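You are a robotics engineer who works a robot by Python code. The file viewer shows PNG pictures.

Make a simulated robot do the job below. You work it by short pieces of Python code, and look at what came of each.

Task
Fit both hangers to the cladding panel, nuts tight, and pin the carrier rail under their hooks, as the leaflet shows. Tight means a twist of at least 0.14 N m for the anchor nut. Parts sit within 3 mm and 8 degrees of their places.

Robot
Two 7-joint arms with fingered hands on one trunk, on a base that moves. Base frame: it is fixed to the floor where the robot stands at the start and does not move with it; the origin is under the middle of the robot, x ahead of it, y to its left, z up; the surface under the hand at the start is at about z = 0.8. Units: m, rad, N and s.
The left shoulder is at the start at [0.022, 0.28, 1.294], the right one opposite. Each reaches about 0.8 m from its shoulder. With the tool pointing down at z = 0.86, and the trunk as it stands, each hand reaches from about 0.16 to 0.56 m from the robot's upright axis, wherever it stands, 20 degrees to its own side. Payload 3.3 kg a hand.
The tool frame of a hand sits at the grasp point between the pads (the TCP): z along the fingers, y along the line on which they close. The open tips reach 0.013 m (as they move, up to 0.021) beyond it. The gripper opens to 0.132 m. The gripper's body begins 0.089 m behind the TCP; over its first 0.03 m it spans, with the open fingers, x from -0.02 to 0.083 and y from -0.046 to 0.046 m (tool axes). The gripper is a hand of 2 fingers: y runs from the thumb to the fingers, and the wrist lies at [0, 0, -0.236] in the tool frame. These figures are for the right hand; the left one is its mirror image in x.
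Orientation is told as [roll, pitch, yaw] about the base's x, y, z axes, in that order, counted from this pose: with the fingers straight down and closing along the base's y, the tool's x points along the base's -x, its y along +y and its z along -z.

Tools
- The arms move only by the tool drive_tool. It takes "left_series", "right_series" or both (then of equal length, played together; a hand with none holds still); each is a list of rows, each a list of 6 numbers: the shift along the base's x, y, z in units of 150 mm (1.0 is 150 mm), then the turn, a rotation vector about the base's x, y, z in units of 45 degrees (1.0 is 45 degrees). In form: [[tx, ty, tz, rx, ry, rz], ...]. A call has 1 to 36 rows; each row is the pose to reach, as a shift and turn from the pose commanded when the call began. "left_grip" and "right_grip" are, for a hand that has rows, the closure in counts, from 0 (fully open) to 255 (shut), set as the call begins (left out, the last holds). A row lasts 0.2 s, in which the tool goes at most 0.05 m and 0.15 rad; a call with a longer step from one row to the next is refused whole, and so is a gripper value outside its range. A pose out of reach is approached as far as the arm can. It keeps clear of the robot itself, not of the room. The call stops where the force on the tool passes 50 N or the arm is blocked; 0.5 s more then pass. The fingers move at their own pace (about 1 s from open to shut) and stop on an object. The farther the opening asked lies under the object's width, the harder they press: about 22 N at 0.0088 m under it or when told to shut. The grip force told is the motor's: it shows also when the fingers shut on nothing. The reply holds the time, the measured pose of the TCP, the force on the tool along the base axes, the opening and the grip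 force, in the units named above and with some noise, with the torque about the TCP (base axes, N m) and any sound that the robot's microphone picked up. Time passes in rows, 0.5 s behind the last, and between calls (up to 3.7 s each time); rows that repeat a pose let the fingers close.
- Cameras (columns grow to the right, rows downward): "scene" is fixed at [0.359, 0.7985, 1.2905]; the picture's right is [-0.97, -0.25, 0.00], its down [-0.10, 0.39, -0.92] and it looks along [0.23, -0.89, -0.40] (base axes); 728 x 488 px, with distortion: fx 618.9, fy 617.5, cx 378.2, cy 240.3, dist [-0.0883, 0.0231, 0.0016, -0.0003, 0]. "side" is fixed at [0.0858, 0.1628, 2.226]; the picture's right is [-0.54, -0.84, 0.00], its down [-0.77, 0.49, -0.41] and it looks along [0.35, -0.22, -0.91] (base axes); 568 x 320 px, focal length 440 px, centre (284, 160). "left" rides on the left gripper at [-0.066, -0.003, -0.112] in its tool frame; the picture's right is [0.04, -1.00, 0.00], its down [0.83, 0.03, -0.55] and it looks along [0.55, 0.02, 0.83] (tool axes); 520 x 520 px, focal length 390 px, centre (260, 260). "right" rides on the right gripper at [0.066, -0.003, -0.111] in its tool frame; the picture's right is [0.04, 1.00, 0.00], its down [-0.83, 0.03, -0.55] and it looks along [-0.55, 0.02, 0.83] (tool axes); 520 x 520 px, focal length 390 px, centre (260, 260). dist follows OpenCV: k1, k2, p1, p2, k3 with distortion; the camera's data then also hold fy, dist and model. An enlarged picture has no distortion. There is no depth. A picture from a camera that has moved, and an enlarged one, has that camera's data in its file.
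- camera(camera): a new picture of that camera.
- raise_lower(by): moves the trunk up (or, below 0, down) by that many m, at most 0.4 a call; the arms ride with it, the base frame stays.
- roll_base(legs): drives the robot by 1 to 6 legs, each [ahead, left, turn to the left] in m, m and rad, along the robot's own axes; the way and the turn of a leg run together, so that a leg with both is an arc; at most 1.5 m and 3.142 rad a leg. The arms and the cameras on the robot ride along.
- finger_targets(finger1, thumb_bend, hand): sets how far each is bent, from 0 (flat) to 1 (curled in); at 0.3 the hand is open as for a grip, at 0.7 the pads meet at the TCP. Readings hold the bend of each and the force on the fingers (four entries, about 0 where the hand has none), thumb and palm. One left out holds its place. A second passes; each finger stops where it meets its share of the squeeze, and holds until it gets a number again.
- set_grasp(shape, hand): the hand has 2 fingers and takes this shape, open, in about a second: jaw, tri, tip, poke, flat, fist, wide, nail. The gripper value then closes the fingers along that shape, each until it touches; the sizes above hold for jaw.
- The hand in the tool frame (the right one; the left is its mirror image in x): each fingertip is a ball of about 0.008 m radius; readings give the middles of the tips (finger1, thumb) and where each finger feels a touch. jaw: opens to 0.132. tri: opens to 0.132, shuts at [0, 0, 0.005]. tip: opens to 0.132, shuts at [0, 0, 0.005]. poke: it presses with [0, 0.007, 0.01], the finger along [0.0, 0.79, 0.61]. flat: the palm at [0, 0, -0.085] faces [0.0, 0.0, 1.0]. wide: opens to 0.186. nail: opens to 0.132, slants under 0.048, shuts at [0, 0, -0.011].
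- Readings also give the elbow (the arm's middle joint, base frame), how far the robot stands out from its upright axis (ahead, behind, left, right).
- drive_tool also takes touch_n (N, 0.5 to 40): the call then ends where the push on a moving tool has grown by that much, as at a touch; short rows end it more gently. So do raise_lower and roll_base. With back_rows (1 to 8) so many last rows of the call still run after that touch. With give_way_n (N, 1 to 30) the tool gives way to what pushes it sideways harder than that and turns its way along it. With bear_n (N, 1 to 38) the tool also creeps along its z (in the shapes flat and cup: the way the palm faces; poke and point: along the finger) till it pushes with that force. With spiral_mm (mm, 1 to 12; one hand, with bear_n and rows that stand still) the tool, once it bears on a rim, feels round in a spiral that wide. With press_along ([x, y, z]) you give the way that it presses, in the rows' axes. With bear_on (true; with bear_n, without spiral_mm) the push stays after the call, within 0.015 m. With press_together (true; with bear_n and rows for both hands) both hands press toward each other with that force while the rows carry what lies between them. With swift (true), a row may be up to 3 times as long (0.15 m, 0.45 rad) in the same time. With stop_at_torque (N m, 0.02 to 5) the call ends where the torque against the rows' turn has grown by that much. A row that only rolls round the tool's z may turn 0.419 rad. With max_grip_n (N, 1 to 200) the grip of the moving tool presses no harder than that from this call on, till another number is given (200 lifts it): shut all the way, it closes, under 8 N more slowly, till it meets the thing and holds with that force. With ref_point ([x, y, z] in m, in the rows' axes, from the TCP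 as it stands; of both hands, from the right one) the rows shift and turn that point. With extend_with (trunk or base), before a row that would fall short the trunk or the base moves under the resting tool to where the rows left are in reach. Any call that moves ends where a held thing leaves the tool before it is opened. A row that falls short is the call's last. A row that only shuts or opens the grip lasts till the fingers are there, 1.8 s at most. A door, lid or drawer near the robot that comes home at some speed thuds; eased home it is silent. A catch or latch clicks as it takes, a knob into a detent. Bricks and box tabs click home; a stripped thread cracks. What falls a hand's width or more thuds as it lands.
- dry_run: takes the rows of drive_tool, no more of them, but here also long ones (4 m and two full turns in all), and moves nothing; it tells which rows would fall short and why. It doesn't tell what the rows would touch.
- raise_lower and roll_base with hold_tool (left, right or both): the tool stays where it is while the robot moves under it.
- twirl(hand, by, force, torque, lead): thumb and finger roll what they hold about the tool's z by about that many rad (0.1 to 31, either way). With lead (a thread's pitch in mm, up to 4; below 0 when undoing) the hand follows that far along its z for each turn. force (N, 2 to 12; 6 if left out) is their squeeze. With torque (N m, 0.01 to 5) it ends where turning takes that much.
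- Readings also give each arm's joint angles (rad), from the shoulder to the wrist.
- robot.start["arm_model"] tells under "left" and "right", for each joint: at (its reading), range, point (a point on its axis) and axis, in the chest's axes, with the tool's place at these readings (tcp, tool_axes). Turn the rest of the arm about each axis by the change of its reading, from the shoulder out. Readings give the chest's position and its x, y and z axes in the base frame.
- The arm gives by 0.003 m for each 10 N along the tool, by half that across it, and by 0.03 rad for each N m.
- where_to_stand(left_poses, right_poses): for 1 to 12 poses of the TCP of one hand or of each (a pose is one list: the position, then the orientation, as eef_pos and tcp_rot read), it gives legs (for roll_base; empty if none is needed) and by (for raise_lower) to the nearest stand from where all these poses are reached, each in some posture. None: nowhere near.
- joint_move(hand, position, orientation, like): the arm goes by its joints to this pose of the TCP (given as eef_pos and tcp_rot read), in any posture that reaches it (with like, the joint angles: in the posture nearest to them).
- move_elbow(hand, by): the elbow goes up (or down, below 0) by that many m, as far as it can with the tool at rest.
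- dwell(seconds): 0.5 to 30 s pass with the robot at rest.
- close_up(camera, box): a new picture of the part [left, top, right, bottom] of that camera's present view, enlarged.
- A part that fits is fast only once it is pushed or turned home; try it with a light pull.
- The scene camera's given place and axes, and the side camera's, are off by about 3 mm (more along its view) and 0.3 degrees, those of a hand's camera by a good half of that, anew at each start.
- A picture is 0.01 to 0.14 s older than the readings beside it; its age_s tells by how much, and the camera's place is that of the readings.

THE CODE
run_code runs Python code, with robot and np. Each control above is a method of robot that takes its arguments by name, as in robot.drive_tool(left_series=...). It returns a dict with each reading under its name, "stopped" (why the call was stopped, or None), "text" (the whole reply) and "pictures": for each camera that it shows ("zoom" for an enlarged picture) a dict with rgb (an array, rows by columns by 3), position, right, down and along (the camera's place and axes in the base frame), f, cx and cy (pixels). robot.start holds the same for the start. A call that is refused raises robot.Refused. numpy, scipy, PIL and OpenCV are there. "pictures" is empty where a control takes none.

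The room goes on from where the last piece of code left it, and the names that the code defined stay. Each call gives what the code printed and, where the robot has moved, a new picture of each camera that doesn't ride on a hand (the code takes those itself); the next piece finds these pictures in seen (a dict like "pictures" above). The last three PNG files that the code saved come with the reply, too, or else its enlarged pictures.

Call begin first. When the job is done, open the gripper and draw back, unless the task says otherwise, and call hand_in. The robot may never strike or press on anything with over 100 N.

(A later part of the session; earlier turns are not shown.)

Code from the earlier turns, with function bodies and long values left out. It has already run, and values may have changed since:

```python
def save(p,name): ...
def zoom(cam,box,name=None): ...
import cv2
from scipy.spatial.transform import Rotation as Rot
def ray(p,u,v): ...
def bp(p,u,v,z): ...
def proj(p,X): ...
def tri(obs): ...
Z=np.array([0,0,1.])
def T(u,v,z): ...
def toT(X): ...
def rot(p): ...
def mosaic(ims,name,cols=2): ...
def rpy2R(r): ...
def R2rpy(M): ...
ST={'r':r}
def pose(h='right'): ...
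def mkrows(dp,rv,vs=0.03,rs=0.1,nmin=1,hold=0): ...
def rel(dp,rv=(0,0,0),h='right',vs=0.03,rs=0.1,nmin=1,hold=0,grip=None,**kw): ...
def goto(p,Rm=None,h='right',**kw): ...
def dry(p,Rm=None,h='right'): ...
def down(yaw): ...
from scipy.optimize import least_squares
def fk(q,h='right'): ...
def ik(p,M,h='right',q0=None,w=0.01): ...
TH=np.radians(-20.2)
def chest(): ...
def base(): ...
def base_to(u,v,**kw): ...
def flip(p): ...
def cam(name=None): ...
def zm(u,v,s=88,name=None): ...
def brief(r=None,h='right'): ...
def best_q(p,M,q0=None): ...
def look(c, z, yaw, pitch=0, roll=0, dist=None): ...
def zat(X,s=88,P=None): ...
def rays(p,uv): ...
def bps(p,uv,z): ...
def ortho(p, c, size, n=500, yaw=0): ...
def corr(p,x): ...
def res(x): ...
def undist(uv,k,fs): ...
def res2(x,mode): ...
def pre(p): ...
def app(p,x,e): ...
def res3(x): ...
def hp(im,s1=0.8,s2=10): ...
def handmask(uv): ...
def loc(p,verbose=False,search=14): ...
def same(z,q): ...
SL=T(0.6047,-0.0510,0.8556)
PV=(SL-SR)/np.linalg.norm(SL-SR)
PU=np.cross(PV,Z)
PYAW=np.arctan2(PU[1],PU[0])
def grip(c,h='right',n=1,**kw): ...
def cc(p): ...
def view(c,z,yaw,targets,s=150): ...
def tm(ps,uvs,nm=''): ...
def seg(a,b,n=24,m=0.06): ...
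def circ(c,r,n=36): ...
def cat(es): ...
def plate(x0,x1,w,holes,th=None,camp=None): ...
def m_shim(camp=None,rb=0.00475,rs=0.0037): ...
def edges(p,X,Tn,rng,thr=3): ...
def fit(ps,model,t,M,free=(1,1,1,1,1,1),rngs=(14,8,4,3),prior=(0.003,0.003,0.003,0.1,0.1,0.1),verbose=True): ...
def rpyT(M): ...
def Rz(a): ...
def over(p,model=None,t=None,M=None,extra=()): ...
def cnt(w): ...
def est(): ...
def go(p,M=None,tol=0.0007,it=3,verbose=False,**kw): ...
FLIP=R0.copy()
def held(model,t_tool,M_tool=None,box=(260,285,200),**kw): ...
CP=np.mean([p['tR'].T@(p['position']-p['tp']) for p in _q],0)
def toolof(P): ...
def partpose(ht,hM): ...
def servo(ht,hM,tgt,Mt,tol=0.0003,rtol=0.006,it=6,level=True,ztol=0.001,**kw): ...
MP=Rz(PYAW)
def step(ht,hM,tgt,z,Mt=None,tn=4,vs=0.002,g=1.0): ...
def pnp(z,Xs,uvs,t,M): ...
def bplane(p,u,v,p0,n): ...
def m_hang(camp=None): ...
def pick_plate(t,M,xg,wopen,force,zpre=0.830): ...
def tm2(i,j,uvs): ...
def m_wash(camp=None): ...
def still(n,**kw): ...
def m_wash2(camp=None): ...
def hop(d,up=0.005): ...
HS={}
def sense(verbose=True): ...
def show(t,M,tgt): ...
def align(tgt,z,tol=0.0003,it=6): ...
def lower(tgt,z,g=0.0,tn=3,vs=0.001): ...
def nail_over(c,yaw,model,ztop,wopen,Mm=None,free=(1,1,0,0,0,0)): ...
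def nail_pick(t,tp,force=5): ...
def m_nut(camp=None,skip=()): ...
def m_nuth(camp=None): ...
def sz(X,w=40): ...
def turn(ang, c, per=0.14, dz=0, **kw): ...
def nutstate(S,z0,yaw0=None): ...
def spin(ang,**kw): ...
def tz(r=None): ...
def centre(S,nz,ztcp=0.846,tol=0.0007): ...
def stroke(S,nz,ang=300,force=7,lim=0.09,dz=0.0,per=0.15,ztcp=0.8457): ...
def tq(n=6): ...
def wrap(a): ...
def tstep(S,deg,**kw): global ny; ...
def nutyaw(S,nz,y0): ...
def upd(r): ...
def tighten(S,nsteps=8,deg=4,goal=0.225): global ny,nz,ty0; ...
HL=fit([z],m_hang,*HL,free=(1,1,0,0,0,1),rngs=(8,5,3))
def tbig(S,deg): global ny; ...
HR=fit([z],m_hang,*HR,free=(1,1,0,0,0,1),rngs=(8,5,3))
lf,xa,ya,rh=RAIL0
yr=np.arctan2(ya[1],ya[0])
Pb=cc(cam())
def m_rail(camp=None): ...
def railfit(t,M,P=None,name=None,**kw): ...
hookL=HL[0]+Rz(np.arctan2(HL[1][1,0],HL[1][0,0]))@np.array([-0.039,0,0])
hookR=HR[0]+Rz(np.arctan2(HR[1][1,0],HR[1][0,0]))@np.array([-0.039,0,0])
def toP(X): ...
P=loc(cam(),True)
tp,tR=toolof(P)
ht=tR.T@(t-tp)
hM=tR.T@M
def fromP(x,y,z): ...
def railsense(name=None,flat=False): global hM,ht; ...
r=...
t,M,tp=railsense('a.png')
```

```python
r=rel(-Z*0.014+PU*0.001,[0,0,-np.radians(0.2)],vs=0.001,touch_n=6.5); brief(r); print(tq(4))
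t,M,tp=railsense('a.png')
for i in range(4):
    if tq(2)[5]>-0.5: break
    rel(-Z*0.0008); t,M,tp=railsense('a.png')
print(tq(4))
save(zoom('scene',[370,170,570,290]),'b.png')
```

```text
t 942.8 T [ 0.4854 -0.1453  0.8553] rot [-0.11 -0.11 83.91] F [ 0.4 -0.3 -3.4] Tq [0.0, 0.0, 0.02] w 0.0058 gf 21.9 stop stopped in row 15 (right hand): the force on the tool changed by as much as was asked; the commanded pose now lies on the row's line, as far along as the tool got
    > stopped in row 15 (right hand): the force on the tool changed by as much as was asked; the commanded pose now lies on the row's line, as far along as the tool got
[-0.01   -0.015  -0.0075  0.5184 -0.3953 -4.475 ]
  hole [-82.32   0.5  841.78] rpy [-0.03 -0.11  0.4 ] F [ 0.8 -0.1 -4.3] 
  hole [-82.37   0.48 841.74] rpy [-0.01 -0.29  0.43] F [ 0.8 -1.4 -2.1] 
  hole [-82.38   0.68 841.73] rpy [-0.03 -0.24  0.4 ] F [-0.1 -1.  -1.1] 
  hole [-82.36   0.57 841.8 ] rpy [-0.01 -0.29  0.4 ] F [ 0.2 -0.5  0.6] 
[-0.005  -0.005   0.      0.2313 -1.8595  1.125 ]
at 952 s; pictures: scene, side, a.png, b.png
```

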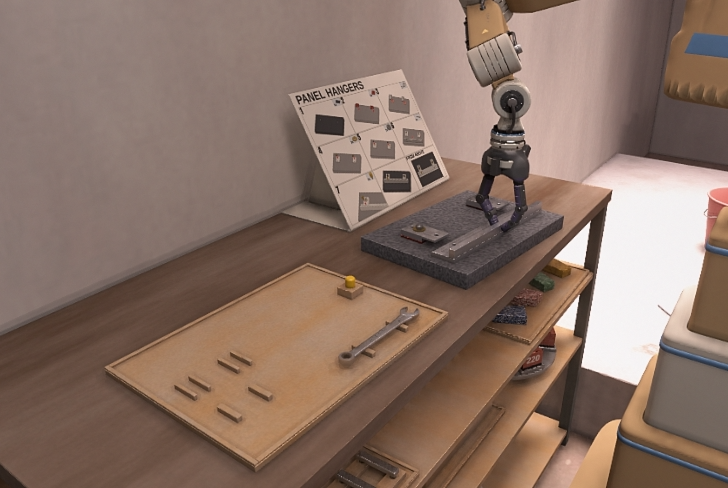

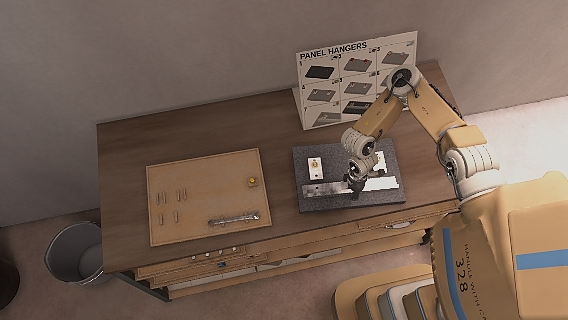

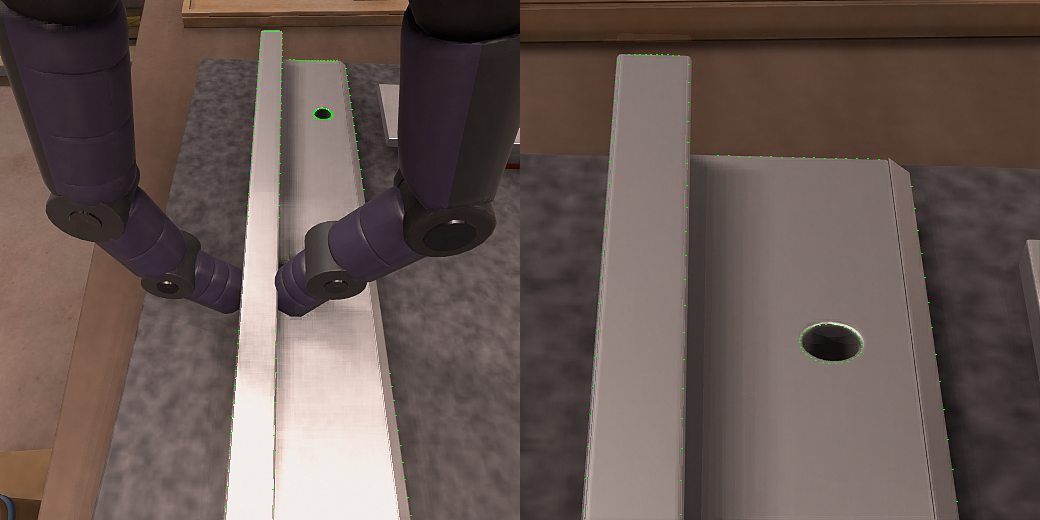

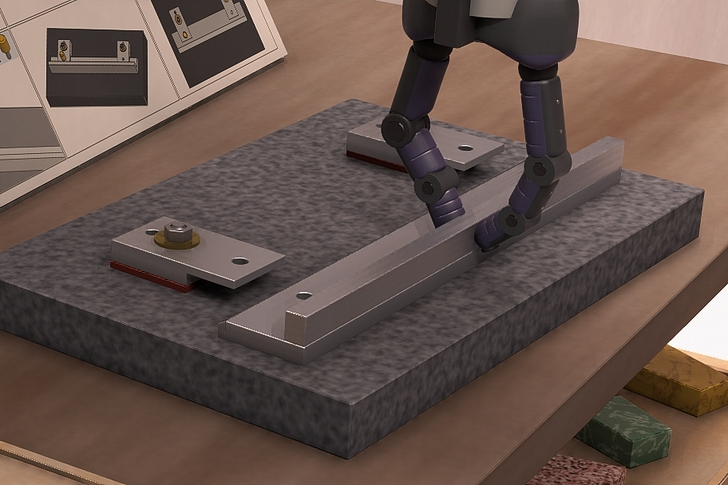

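```python
r=grip(cnt(0.028)); rel(Z*0.035,vs=0.008)
def holefit(z,c,r0,rng=12):
    for g in (rng,5):
        Xc,Tn=circ(c,r0,60); e,n,ok=edges(z,Xc,Tn,g); Y=bps(z,e[ok],c[2])
        s=least_squares(lambda q:np.linalg.norm(Y[:,:2]-q[:2],axis=1)-q[2],np.r_[c[:2],r0],loss='cauchy',f_scale=1e-4,x_scale=1e-3); c=np.r_[s.x[:2],c[2]]; r0=s.x[2]
    return c,r0
obs=[];ims=[]
for yaw in (80,-6.4):
    p,M=look(fromP(-62,0,0.842),0.885,yaw); goto(p,M,hold=1); P=loc(cam())
    g=fromP(-82.3,1.5,0.8403); uv=proj(P,g); z=same(zm(uv[0],uv[1],100),P); c,r0=holefit(z,g,0.0045,25); print(toP(c),r0*2000); obs.append((z,*proj(z,c))); ims.append(over(z,extra=[circ(c,r0)[0]]))
    uv=proj(P,hookL); z=same(zm(uv[0],uv[1],100),P); c,r0=holefit(z,hookL,0.0045,15); print('hook',toP(c),r0*2000); ims.append(over(z,extra=[circ(c,r0)[0]]))
X,e=tri(obs); print('rail hole',toP(X),e); RH=X
mosaic(ims+[P['rgb']],'a.png',3)
```

```text
[-81.91   3.58 840.3 ] 9.254149411433012
hook [-39.52   0.4  845.35] 8.964707985334163
[-82.03   3.8  840.3 ] 9.33855119011002
hook [-39.22   0.14 845.35] 9.04060180855538
rail hole [-81.91   3.81 840.01] [0.0, 0.0]
at 960 s; pictures: scene, side, a.png
```

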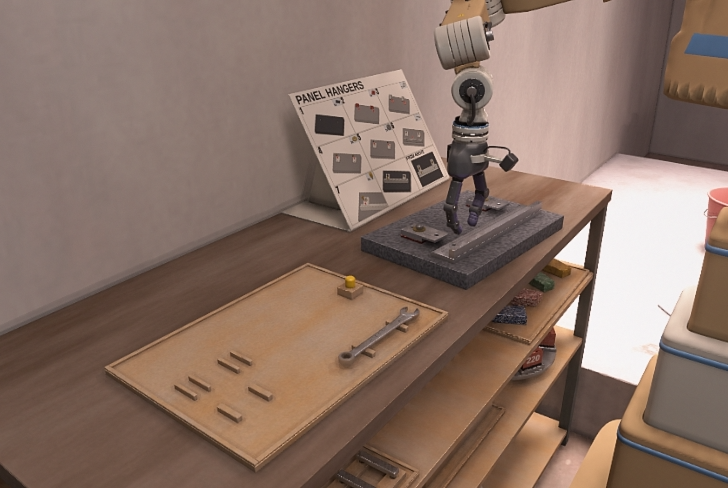

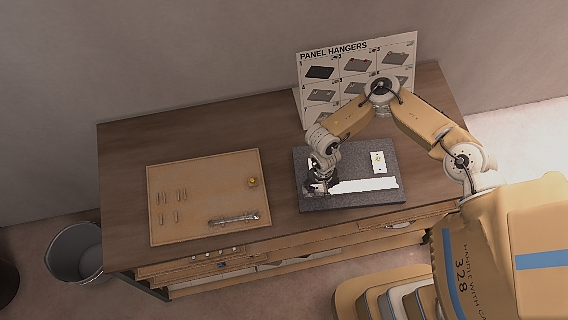

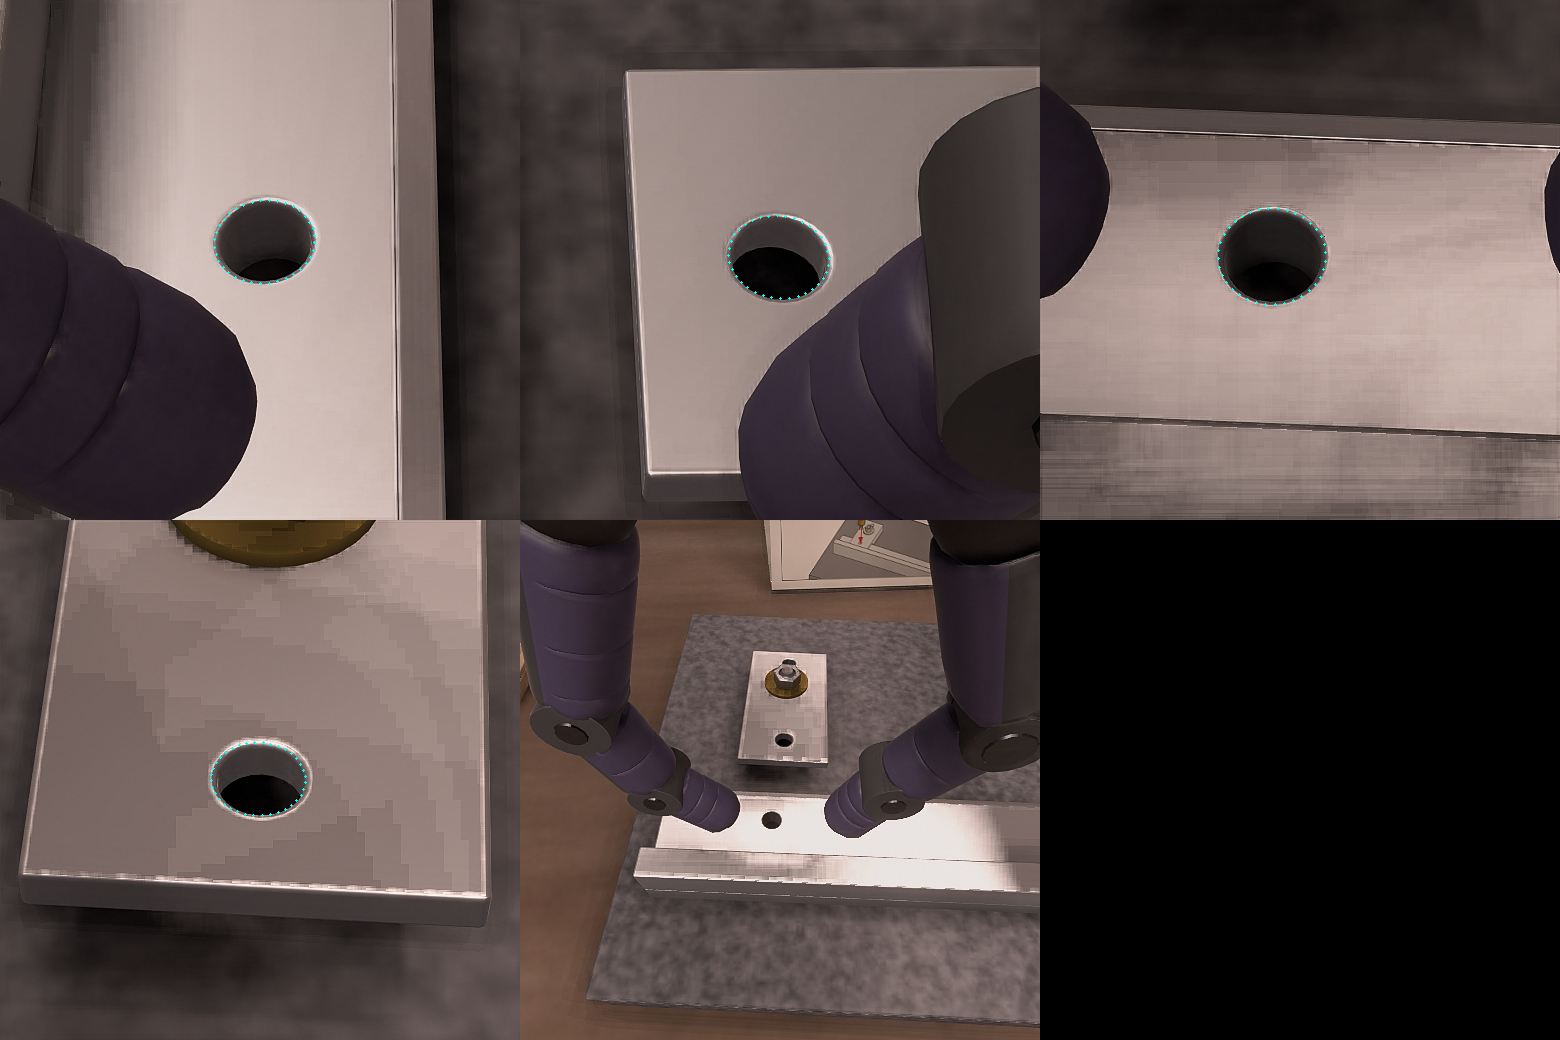

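```python
Mr=Rz(PYAW+np.radians(0.4)); gc=RH+Mr@np.array([-0.0276,-0.110,0])
goto(np.r_[gc[:2],0.885],down(PYAW+np.pi/2)); go(np.r_[gc[:2],0.862],down(PYAW+np.radians(90.4)))
go(np.r_[gc[:2],0.8558],down(PYAW+np.radians(90.4)))
RB=np.zeros(3); RS={'t':RH.copy(),'M':Mr}
def railflat(d=np.zeros(3),name=None):
    P=loc(cam()); t,M=railfit(RS['t']+d,RS['M'],P,name,verbose=False,free=(1,1,0,0,0,1),rngs=(12,8,4,2)); RS['t']=t;RS['M']=M
    print('  hole',toP(t+RB),'yaw',np.degrees(wrap(np.arctan2(M[1,0],M[0,0])-PYAW)).round(2),'tcp',toP(toolof(P)[0]),'F',(np.array([PU,PV,Z])@ST['r']['right_wrist_force']).round(1),'' if P['ok'] else 'NOLOC'); return t+RB,M
t,M=railflat(); RB=RH-t; print('bias',toT(RB)*1000)
r=grip(255,max_grip_n=200); r=still(3); brief(r); t,M=railflat()
d=fromP(-73,0.1,t[2])-t
r=rel(d,[0,0,-np.radians(0.3)],vs=0.002,touch_n=12); brief(r); t,M=railflat(d,'a.png')
```

```text
hole [-81.95   4.23 840.01] yaw 0.23 tcp [-109.19 -105.99  856.33] F [ 0.2 -1.1 -0.1] 
bias [-0.0097 -0.4248  0.    ]
t 970.3 T [ 0.4849 -0.1441  0.8542] rot [-0.06  0.11 84.08] F [-0.1 -0.4 -0.5] Tq [0.01, -0.03, 0.01] w 0.0083 gf 22.0 stop None
  hole [-81.95   3.79 840.01] yaw 0.26 tcp [-109.08 -106.01  855.7 ] F [-0.  -0.4 -0.5] 
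t 971.5 T [ 0.4905 -0.1489  0.8559] rot [-0.06  0.11 84.08] F [-1.   1.3  0.4] Tq [-0.02, 0.04, 0.04] w 0.0083 gf 22.2 stop None
  hole [-75.92  -0.09 840.01] yaw 0.54 tcp [-102.4  -110.02  855.79] F [-1.2  1.2  0.4]
at 972 s; pictures: scene, side, a.png
```

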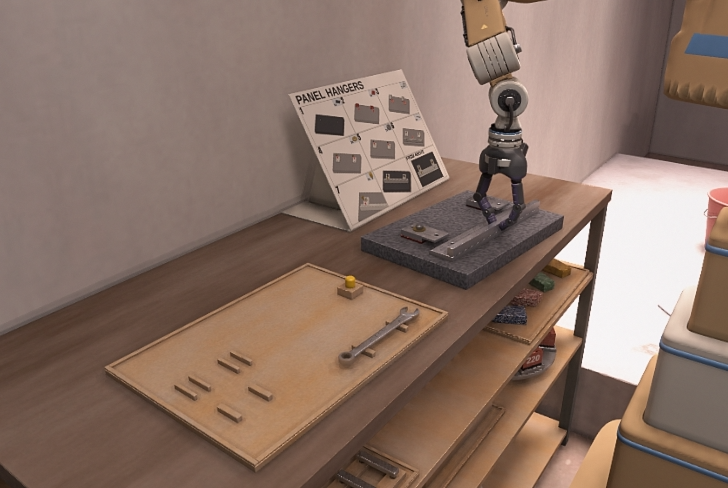

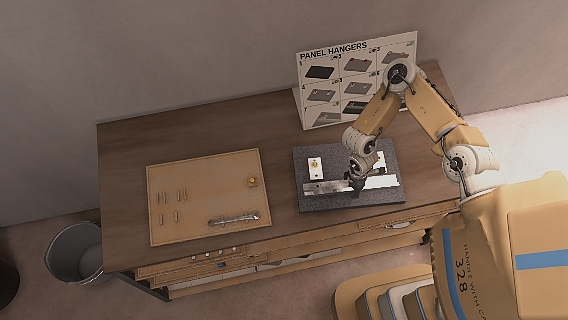

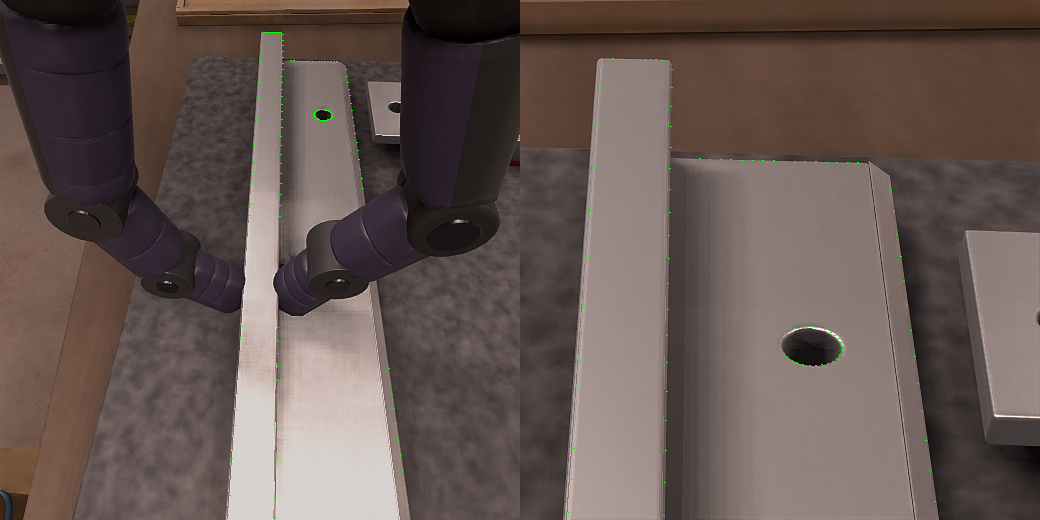

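```python
ims=[]
for xt in (-62,-50,-43):
    d=fromP(xt,0.1,t[2])-t
    r=rel(d,[0,0,-np.radians(0.15)],vs=0.002,touch_n=10); brief(r); t,M=railflat(d,'a.png')
    if r['stopped']: break
save(zoom('scene',[370,170,570,290]),'b.png')
```

```text
t 973.3 T [ 0.5042 -0.1503  0.8552] rot [ 0.17  0.17 83.57] F [-1.8  0.4  0.2] Tq [0.02, 0.0, 0.0] w 0.0082 gf 21.8 stop None
  hole [-61.25   0.12 840.01] yaw 0.19 tcp [ -88.12 -109.62  855.63] F [-1.9  0.2  0.2] 
t 974.8 T [ 0.5166 -0.1509  0.8561] rot [ 0.17  0.29 83.57] F [-1.8 -0.1  1.1] Tq [0.06, 0.04, 0.02] w 0.0082 gf 22.2 stop None
  hole [-49.55   0.08 840.01] yaw 0.31 tcp [ -76.4  -109.78  855.82] F [-1.7 -0.3  1.1] 
t 976.1 T [ 0.5243 -0.1523  0.8549] rot [ 0.17  0.29 83.57] F [-2.4 -1.1  0.1] Tq [0.04, 0.04, 0.01] w 0.0082 gf 22.2 stop None
  hole [-42.27  -0.33 840.01] yaw 0.18 tcp [ -69.24 -110.08  855.9 ] F [-2.2 -1.3  0.1]
at 976 s; pictures: scene, side, a.png, b.png
```

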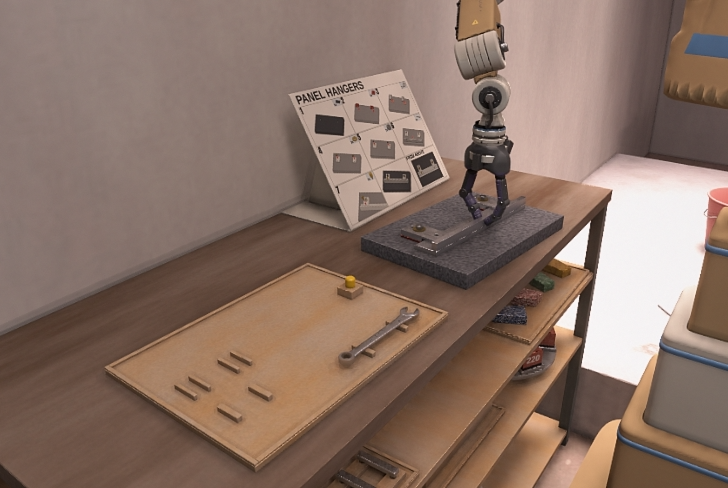

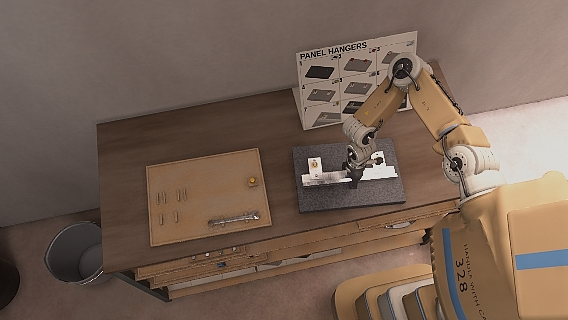

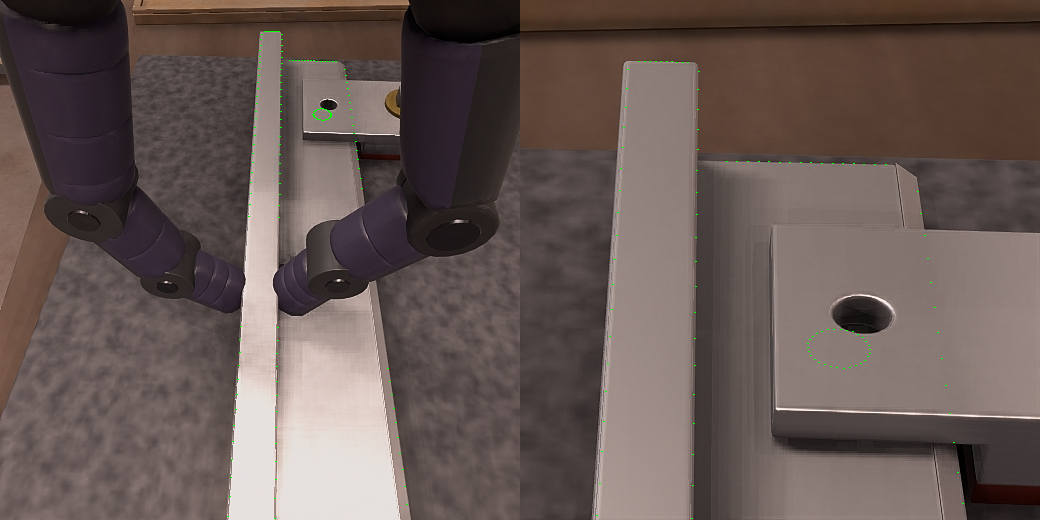

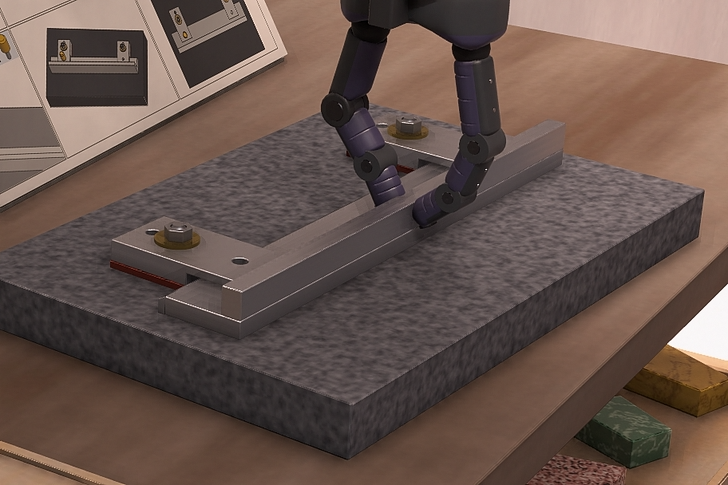

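```python
d=PU*0.0048+PV*0.0005
r=rel(d,vs=0.0008,touch_n=5); brief(r); t,M=railflat(PU*0.003)
r=grip(cnt(0.028)); t,M=railflat(); rel(Z*0.035,vs=0.008); grip(cnt(0.07))
def topview(c,yaw,back=0.0,z=0.90):
    # camera right above c
    M=down(TH+np.radians(yaw)); p=np.r_[c[:2],z]-np.r_[(M@CP)[:2],0]+M@np.array([-back,0,0]); goto(p,M,hold=1); return loc(cam())
P=topview(hookL,-6.4,back=-0.005); uv=proj(P,hookL); print(uv,toP(P['position'])); z=same(zm(uv[0],uv[1],88),P)
mosaic([P['rgb'],z['rgb'],over(z,extra=[circ(hookL,0.0045)[0],circ(np.r_[(RS['t']+RB)[:2],0.84],0.0045)[0]])],'a.png',3)
```

```text
t 977.7 T [ 0.5265 -0.1533  0.8552] rot [ 0.17  0.29 83.57] F [-2.9  0.2 -0.5] Tq [0.0, 0.02, -0.01] w 0.0082 gf 21.5 stop None
  hole [-39.03   0.67 840.01] yaw 0.0 tcp [ -66.28 -109.05  855.92] F [-3.  -0.1 -0.5] 
  hole [-39.01   0.64 840.01] yaw -0.01 tcp [ -64.39 -109.14  855.86] F [-0.3 -0.6  0.6] 
[261.6737 499.9478] [ -45.35    0.92 1010.67]
at 985 s; pictures: scene, side, a.png
```

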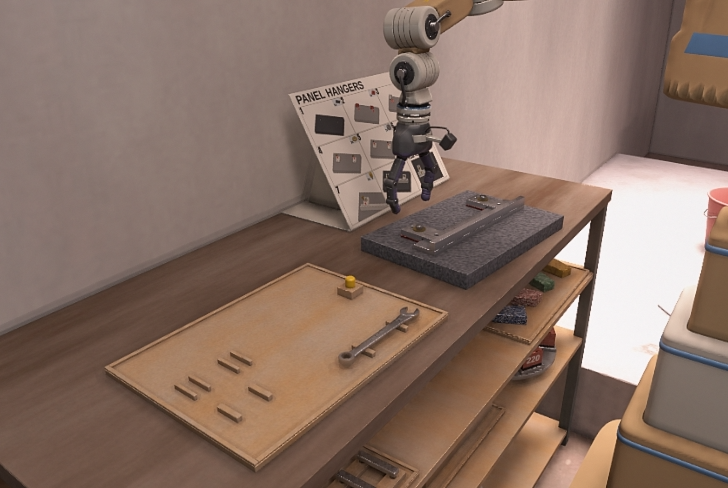

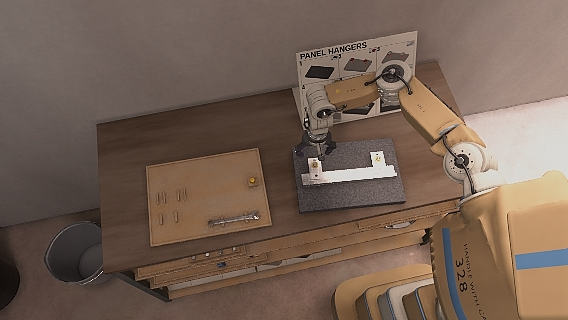

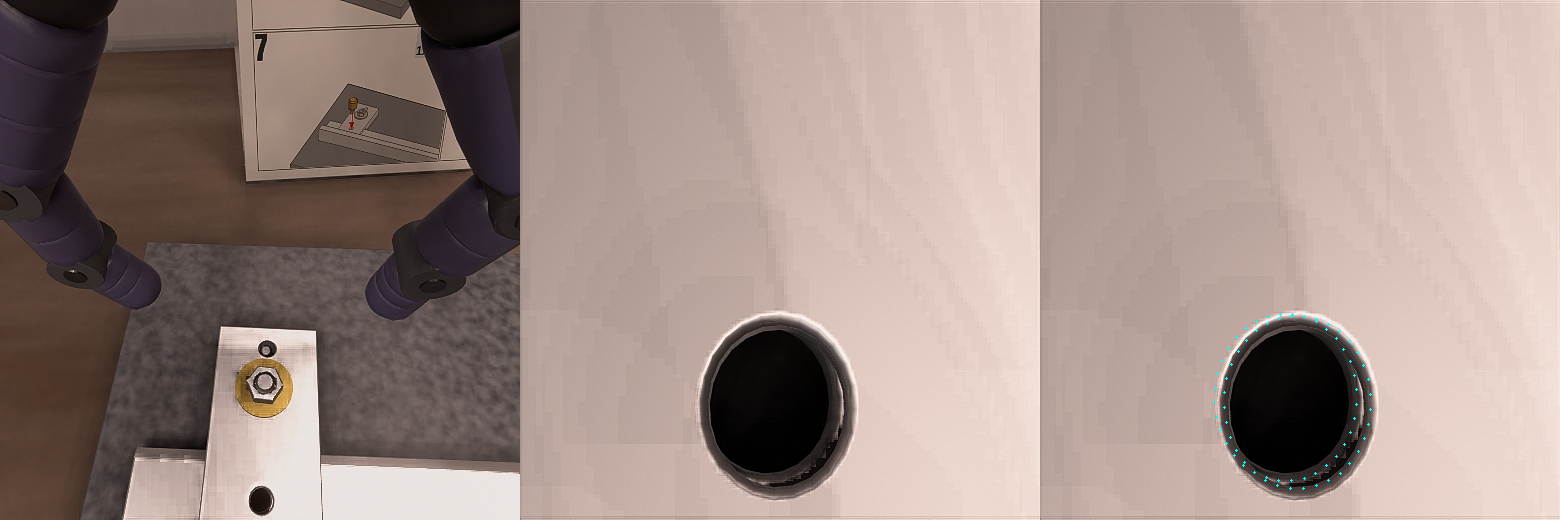

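```python
goto(T(0.58,-0.04,0.92),down(TH)); grip(0)
base_to(0.05,-0.08)
pn=T(0.606,0.167,0.835)
VP=[view(pn,0.895,yaw,[pn],130) for yaw in (0,80,160)]
mosaic([v[1][0]['rgb'] for v in VP],'a.png',3)
```

```text
base [ 0.0519 -0.0741 90.2154] None
at 997 s; pictures: scene, side, a.png
```

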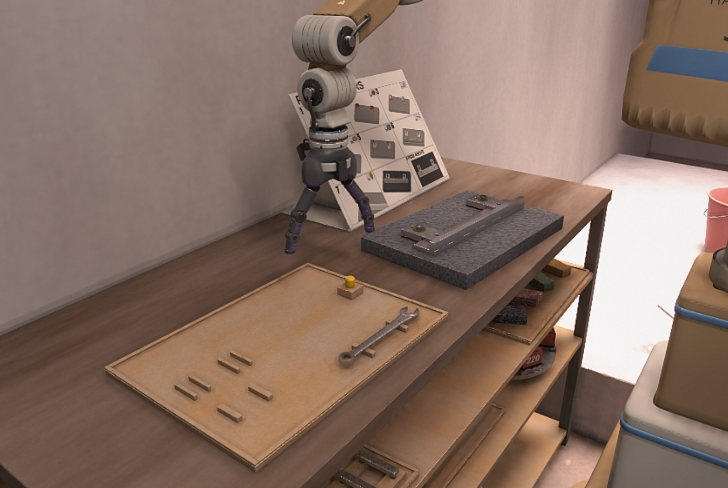

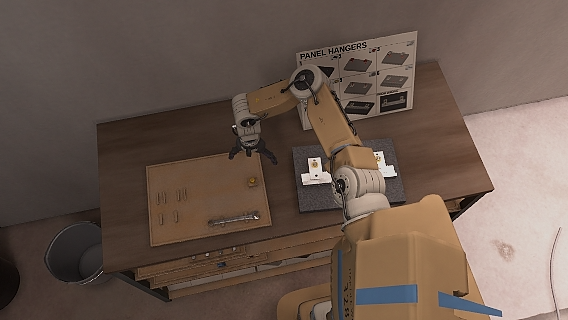

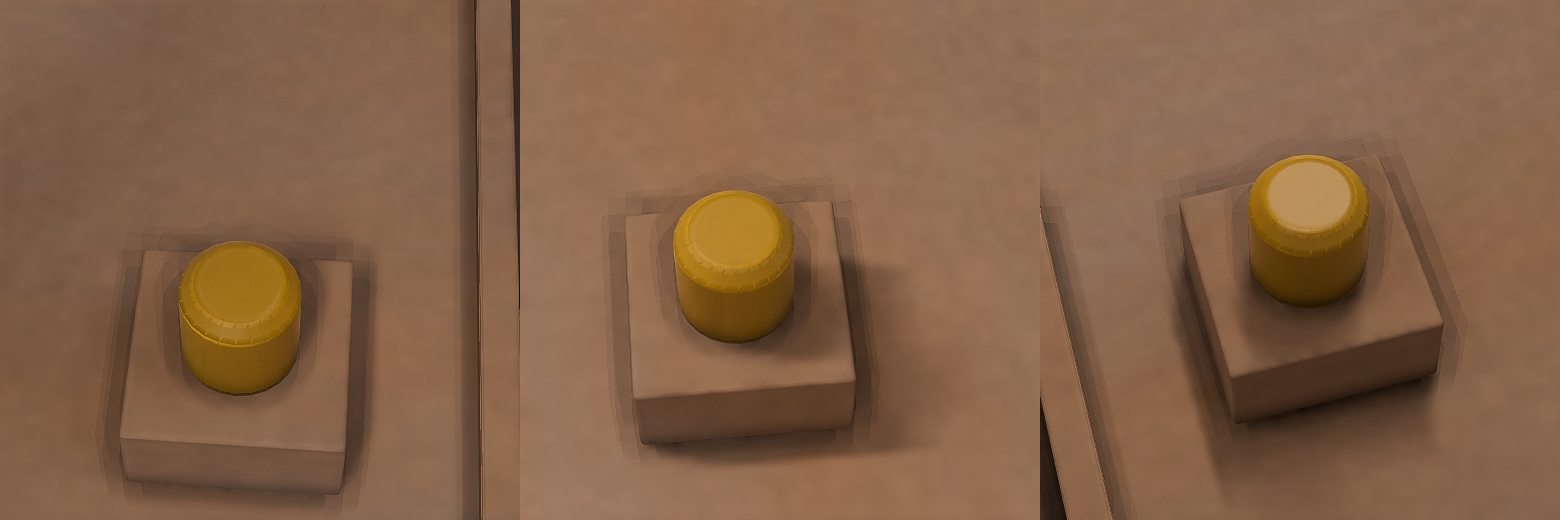

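```python
A=[v[1][0] for v in VP]
ptop=tm(A,[(241,282),(734,228),(1309,195)],'pin top')
bk=tm(A,[(120,436),(625,215),(1382,156)],'block corner'); bk2=tm(A,[(347,452),(634,398),(1180,199)],'block corner')
for p,(u0,u1,v) in zip(A,[(179,302,297),(153,275,243),(208,329,208)]):
    a_,b_=bps(p,[(u0,v),(u1,v)],ptop[2]-0.002); print('dia',np.linalg.norm(a_-b_))
print(toT(bp(A[0],240,395,bk[2])),toT(bp(A[0],240,395,bk[2]+0.001)))
```

```text
pin top [0.5999 0.1696 0.8395] [0.0006, 0.0005, 0.0006]
block corner [0.5856 0.1853 0.8229] [0.0006, 0.0004, 0.0008]
block corner [0.5844 0.1553 0.8233] [0.0007, 0.0007, 0.0008]
dia 0.015832047840357216
dia 0.01594536290206868
dia 0.01586779344757898
[0.592  0.1691 0.8229] [0.5915 0.1691 0.8239]
at 997 s; pictures: none, as the robot has not moved
```

```python
def m_pin(camp=None):
    a0=np.arctan2(camp[1],camp[0]); es=[]
    X,Tn=circ((0,0,-0.016),0.008,72); k=np.cos(np.arctan2(X[:,1],X[:,0])-a0)>0.45; es.append((X[k],Tn[k]))
    X,Tn=circ((0,0,-0.002),0.008,72); k=np.cos(np.arctan2(X[:,1],X[:,0])-a0)<-0.3; es.append((X[k],Tn[k]))
    X,Tn=circ((0,0,0),0.0058,36); es.append((X,Tn))
    return cat(es)
goto(np.r_[ptop[:2],0.875],down(PYAW)); grip(cnt(0.030))
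go(np.r_[ptop[:2],0.85],down(PYAW))
P=cc(cam()); uv=proj(P,ptop-Z*0.008); z=same(zm(uv[0],uv[1],120),P); t,M=fit([z],m_pin,np.r_[ptop[:2],0.8393],MP,free=(1,1,0,0,0,0),rngs=(20,12,6,3))
pt=(t+ptop)/2
go(np.r_[pt[:2],0.8388],down(PYAW),vs=0.004,touch_n=4); brief()
P=cc(cam()); uv=proj(P,ptop-Z*0.008); z=same(zm(uv[0],uv[1],140),P); t,M=fit([z],m_pin,t,MP,free=(1,1,0,0,0,0),rngs=(20,12,6,3)); tp,tR=toolof(P); print(tR.T@(t-tp)*1000)
mosaic([over(z,m_pin,t,M),sz(ptop)],'a.png')
```

```text
fit n 90 med 1.52 inl 0.38 T [0.6001 0.1703 0.8393] rpy [ 0.    0.   -6.44]
t 1008.9 T [0.6    0.1693 0.8388] rot [ 0.06  0.17 -6.56] F [-0.9  0.3 -1.2] Tq [-0.04, 0.02, 0.01] w 0.0309 gf 0.0 stop None
fit n 90 med 1.25 inl 0.43 T [0.6001 0.1697 0.8393] rpy [ 0.    0.   -6.44]
[ 0.1827 -0.1054 -0.6751]
at 1009 s; pictures: scene, side, a.png
```

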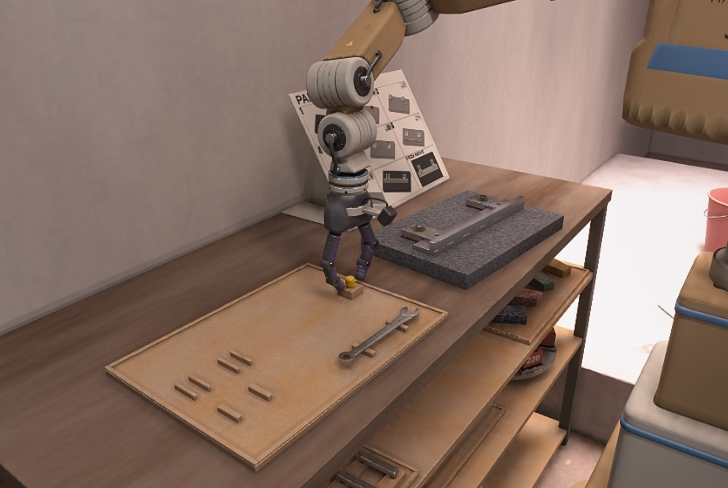

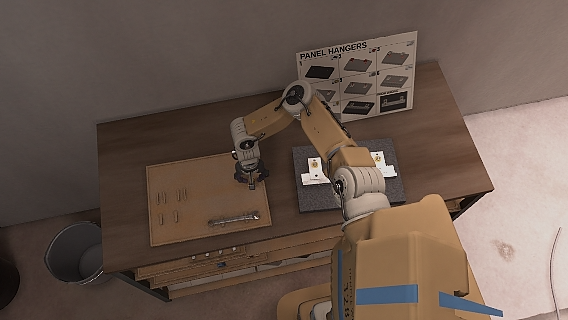

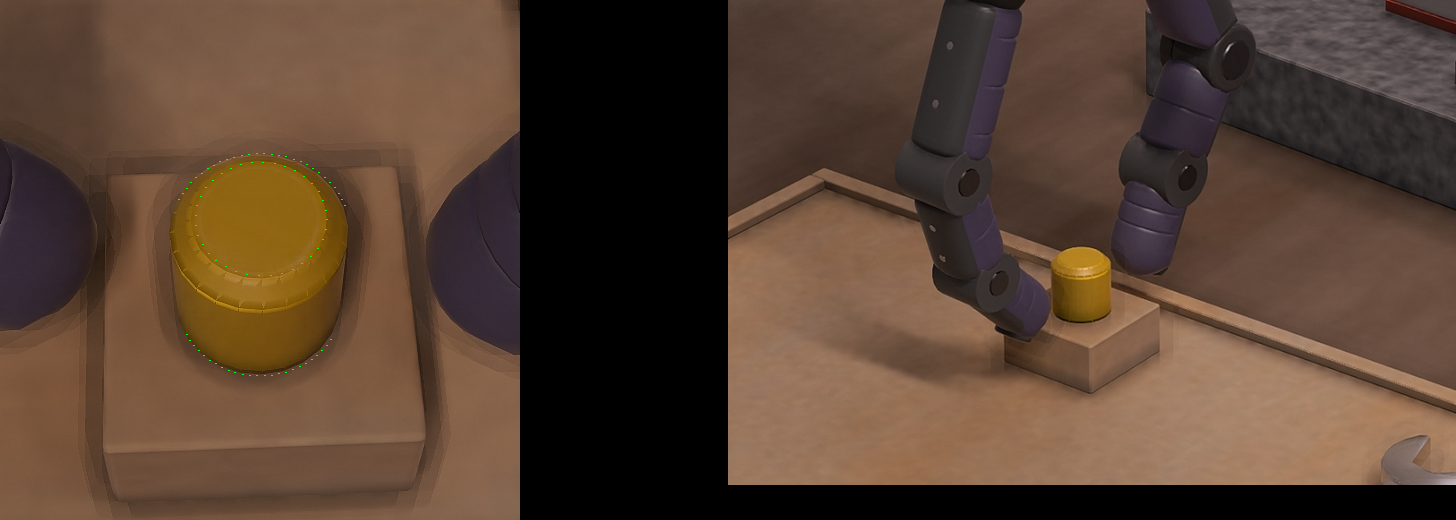

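```python
r=grip(255,max_grip_n=12); r=still(2); brief(r); print(r['right_finger forces'],r['right_touch'])
im0=zm(260,290,110)['rgb']
r=rel(Z*0.035,vs=0.003,touch_n=8); brief(r); print(r['right_finger forces'],r['right_touch'])
P=cc(cam()); zp=same(zm(260,290,110),P)
a=sz(pose()[0]); a=cv2.resize(a[112:372,234:494],(520,520),interpolation=cv2.INTER_CUBIC)
mosaic([im0,zp['rgb'],a],'a.png',3)
```

```text
t 1010.8 T [0.6    0.1693 0.8388] rot [ 0.06  0.17 -6.56] F [ 0.8 -0.2 -0.2] Tq [0.0, 0.01, -0.03] w 0.0134 gf 12.0 stop None
[9.9, 0.0, 0.0, 0.1, 10.3, 0.0] [[0.0006, 0.0091, 0.0038], [0.0001, -0.0069, 0.0042]]
t 1013.6 T [0.5988 0.1698 0.873 ] rot [ 0.06  0.17 -6.56] F [-0.5 -0.4 -0.9] Tq [-0.04, 0.01, 0.01] w 0.0134 gf 12.3 stop None
[10.1, 0.0, 0.0, 0.1, 10.2, 0.1] [[0.0, 0.0097, 0.0038], [0.0003, -0.0072, 0.0039]]
at 1014 s; pictures: scene, side, a.png
```

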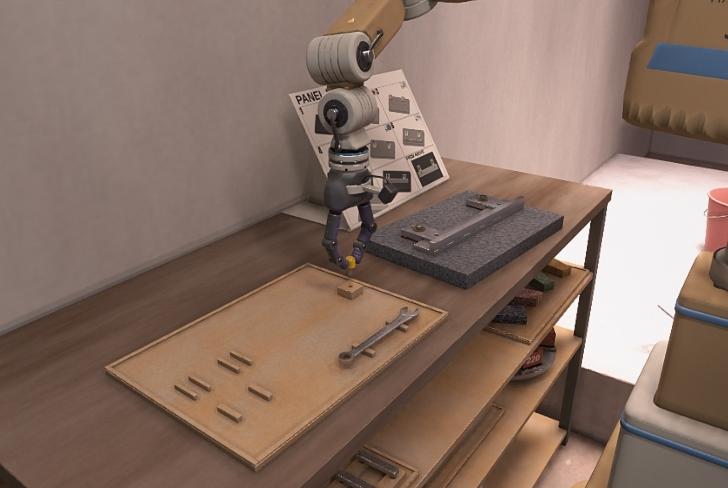

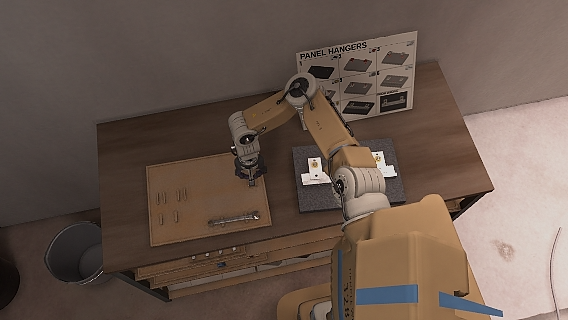

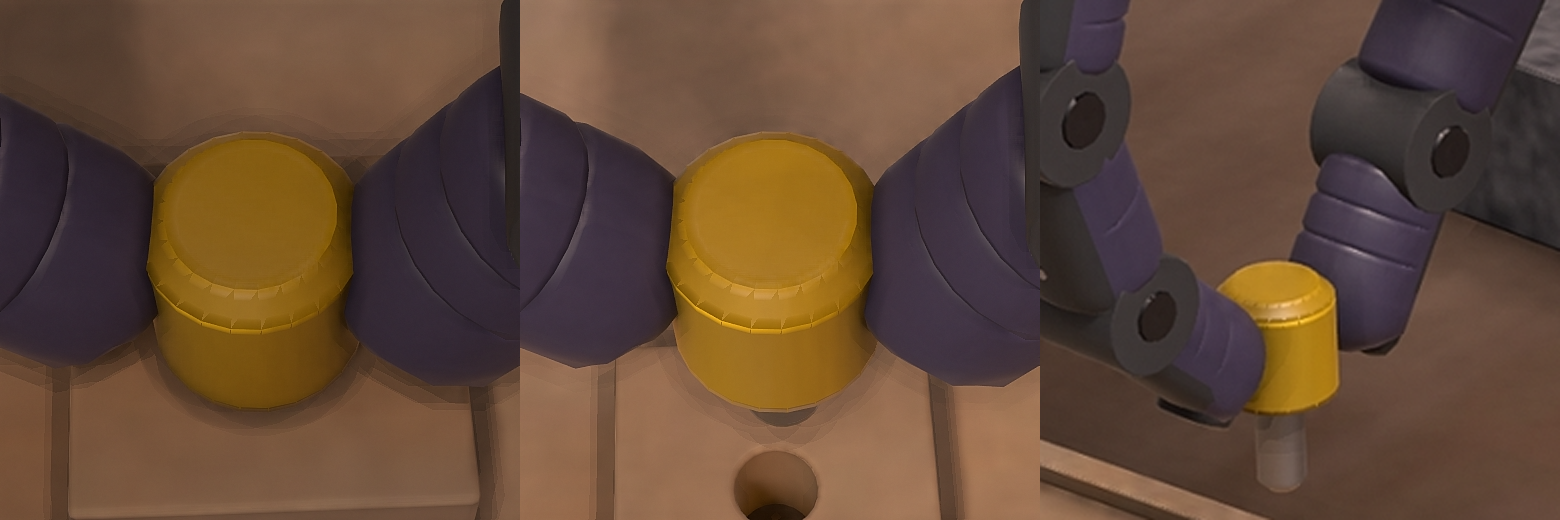

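```python
def m_pin(camp=None):
    a0=np.arctan2(camp[1],camp[0]); es=[]
    X,Tn=circ((0,0,-0.0158),0.0079,96); k=np.cos(np.arctan2(X[:,1],X[:,0])-a0)>0.3; es.append((X[k],Tn[k]))
    X,Tn=circ((0,0,-0.0022),0.0078,96); k=np.cos(np.arctan2(X[:,1],X[:,0])-a0)<-0.45; es.append((X[k],Tn[k]))
    X,Tn=circ((0,0,-0.003),0.0079,96); k=np.cos(np.arctan2(X[:,1],X[:,0])-a0)>0.45; es.append((X[k],Tn[k]))
    return cat(es)
PB=dict(box=(260,290,110))
goto(T(0.58,0.15,0.905),down(PYAW),vs=0.015)
base_to(0.05,-0.28); brief()
goto(np.r_[hookL[:2],0.89],down(PYAW),vs=0.015)
ht,hM,im=held(m_pin,np.array([0.0002,0.0006,-0.0007]),FLIP,free=(1,1,1,1,1,0),prior=(0.002,0.002,0.0002,0.1,0.1,0.1),rngs=(16,10,5,3),**PB)
tipc=ht+hM@np.array([0,0,-0.0295]); print('tip in tool',tipc*1000)
P=cc(cam()); z=same(zm(*PB['box']),P); tp,tR=toolof(P)
Xc=circ((0,0,-0.028),0.0034)[0]@(tR@hM).T+tp+tR@ht
a=sz(pose()[0]-Z*0.015); a=cv2.resize(a[112:372,234:494],(520,520),interpolation=cv2.INTER_CUBIC)
mosaic([im,over(z,extra=[Xc]),a],'a.png',3)
```

```text
base [ 0.0436 -0.2805 90.1581] None
t 1016.9 T [ 0.5786 -0.0551  0.9052] rot [-0.11 -0.11 -6.44] F [-0.2  0.2  0.2] Tq [-0.02, 0.02, -0.01] w 0.0134 gf 12.0 stop None
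held at [-0.12  1.31 -1.89] rpy [-2.07  1.32 -0.02]
tip in tool [ 0.5592  0.2468 27.579 ]
at 1018 s; pictures: scene, side, a.png
```

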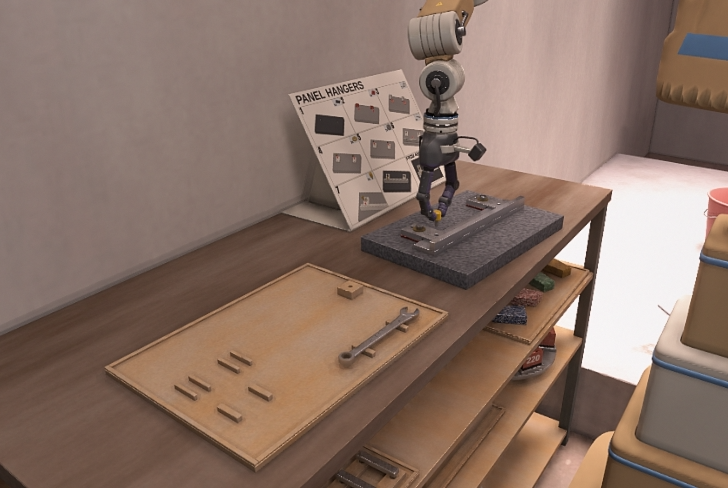

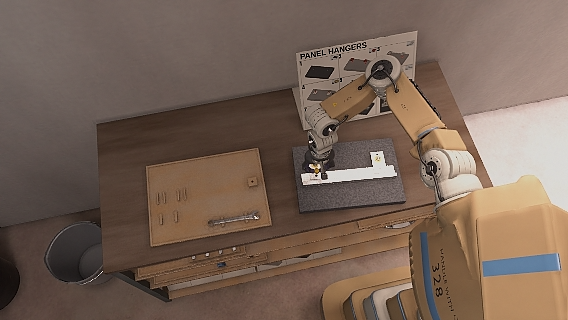

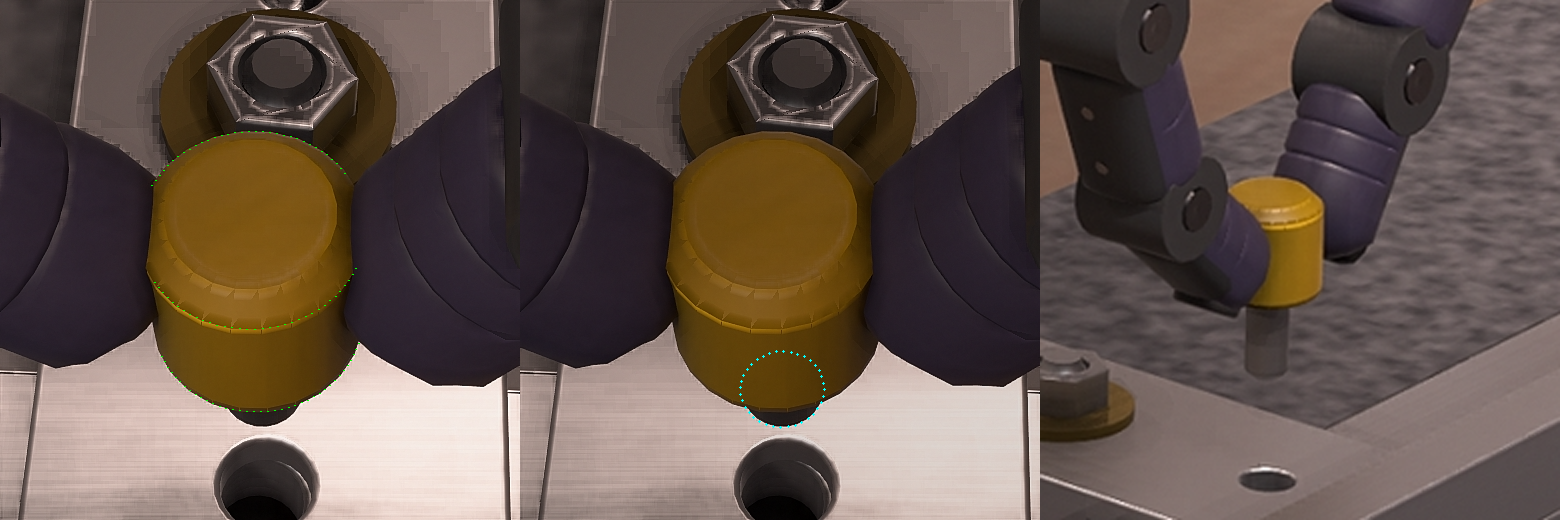

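```python
def m_pint(camp=None):
    X,Tn=m_pin(camp+np.array([0,0,-0.029])); return X+np.array([0,0,0.029]),Tn
HS.clear(); HS.update(model=m_pint,box=PB['box'],t=ht+hM@np.array([0,0,-0.029]),M=hM,kw=dict(free=(1,1,1,1,1,0),prior=(0.001,0.001,0.0001,0.02,0.02,0.1),rngs=(10,5,3)))
PT=fromP(-39.2,0.35,0.8453); HS['extra']=[PT]
t,M,P=sense(); ax=np.cross(M[:,2],Z); print(np.degrees(ax)); rel([0,0,0],ax,hold=1)
t,M,P=align(PT,0.8453+0.003,tol=0.0004,it=7)
a=sz(hookL); a=cv2.resize(a[72:332,234:494],(520,520),interpolation=cv2.INTER_CUBIC)
mosaic([HS['im'],a],'a.png')
```

```text
[ 1.4429 -2.0719  0.    ]
  z 0.8639 err [-0.21 -0.14] rpy [ 0.16  0.17 -6.36] held [ 0.66  0.28 26.88] F [ 0.3  0.1 -0.7] w 0.0134 
  z 0.8481 err [-0.41 -1.24] rpy [ 0.33  0.16 -6.39] held [ 0.66  0.29 26.87] F [-0.3 -0.2 -0.5] w 0.0134 
  z 0.8483 err [ 0.14 -0.1 ] rpy [ 0.37  0.18 -6.39] held [ 0.67  0.28 26.87] F [ 0.3 -0.1  0.4] w 0.0134
at 1021 s; pictures: scene, side, a.png
```

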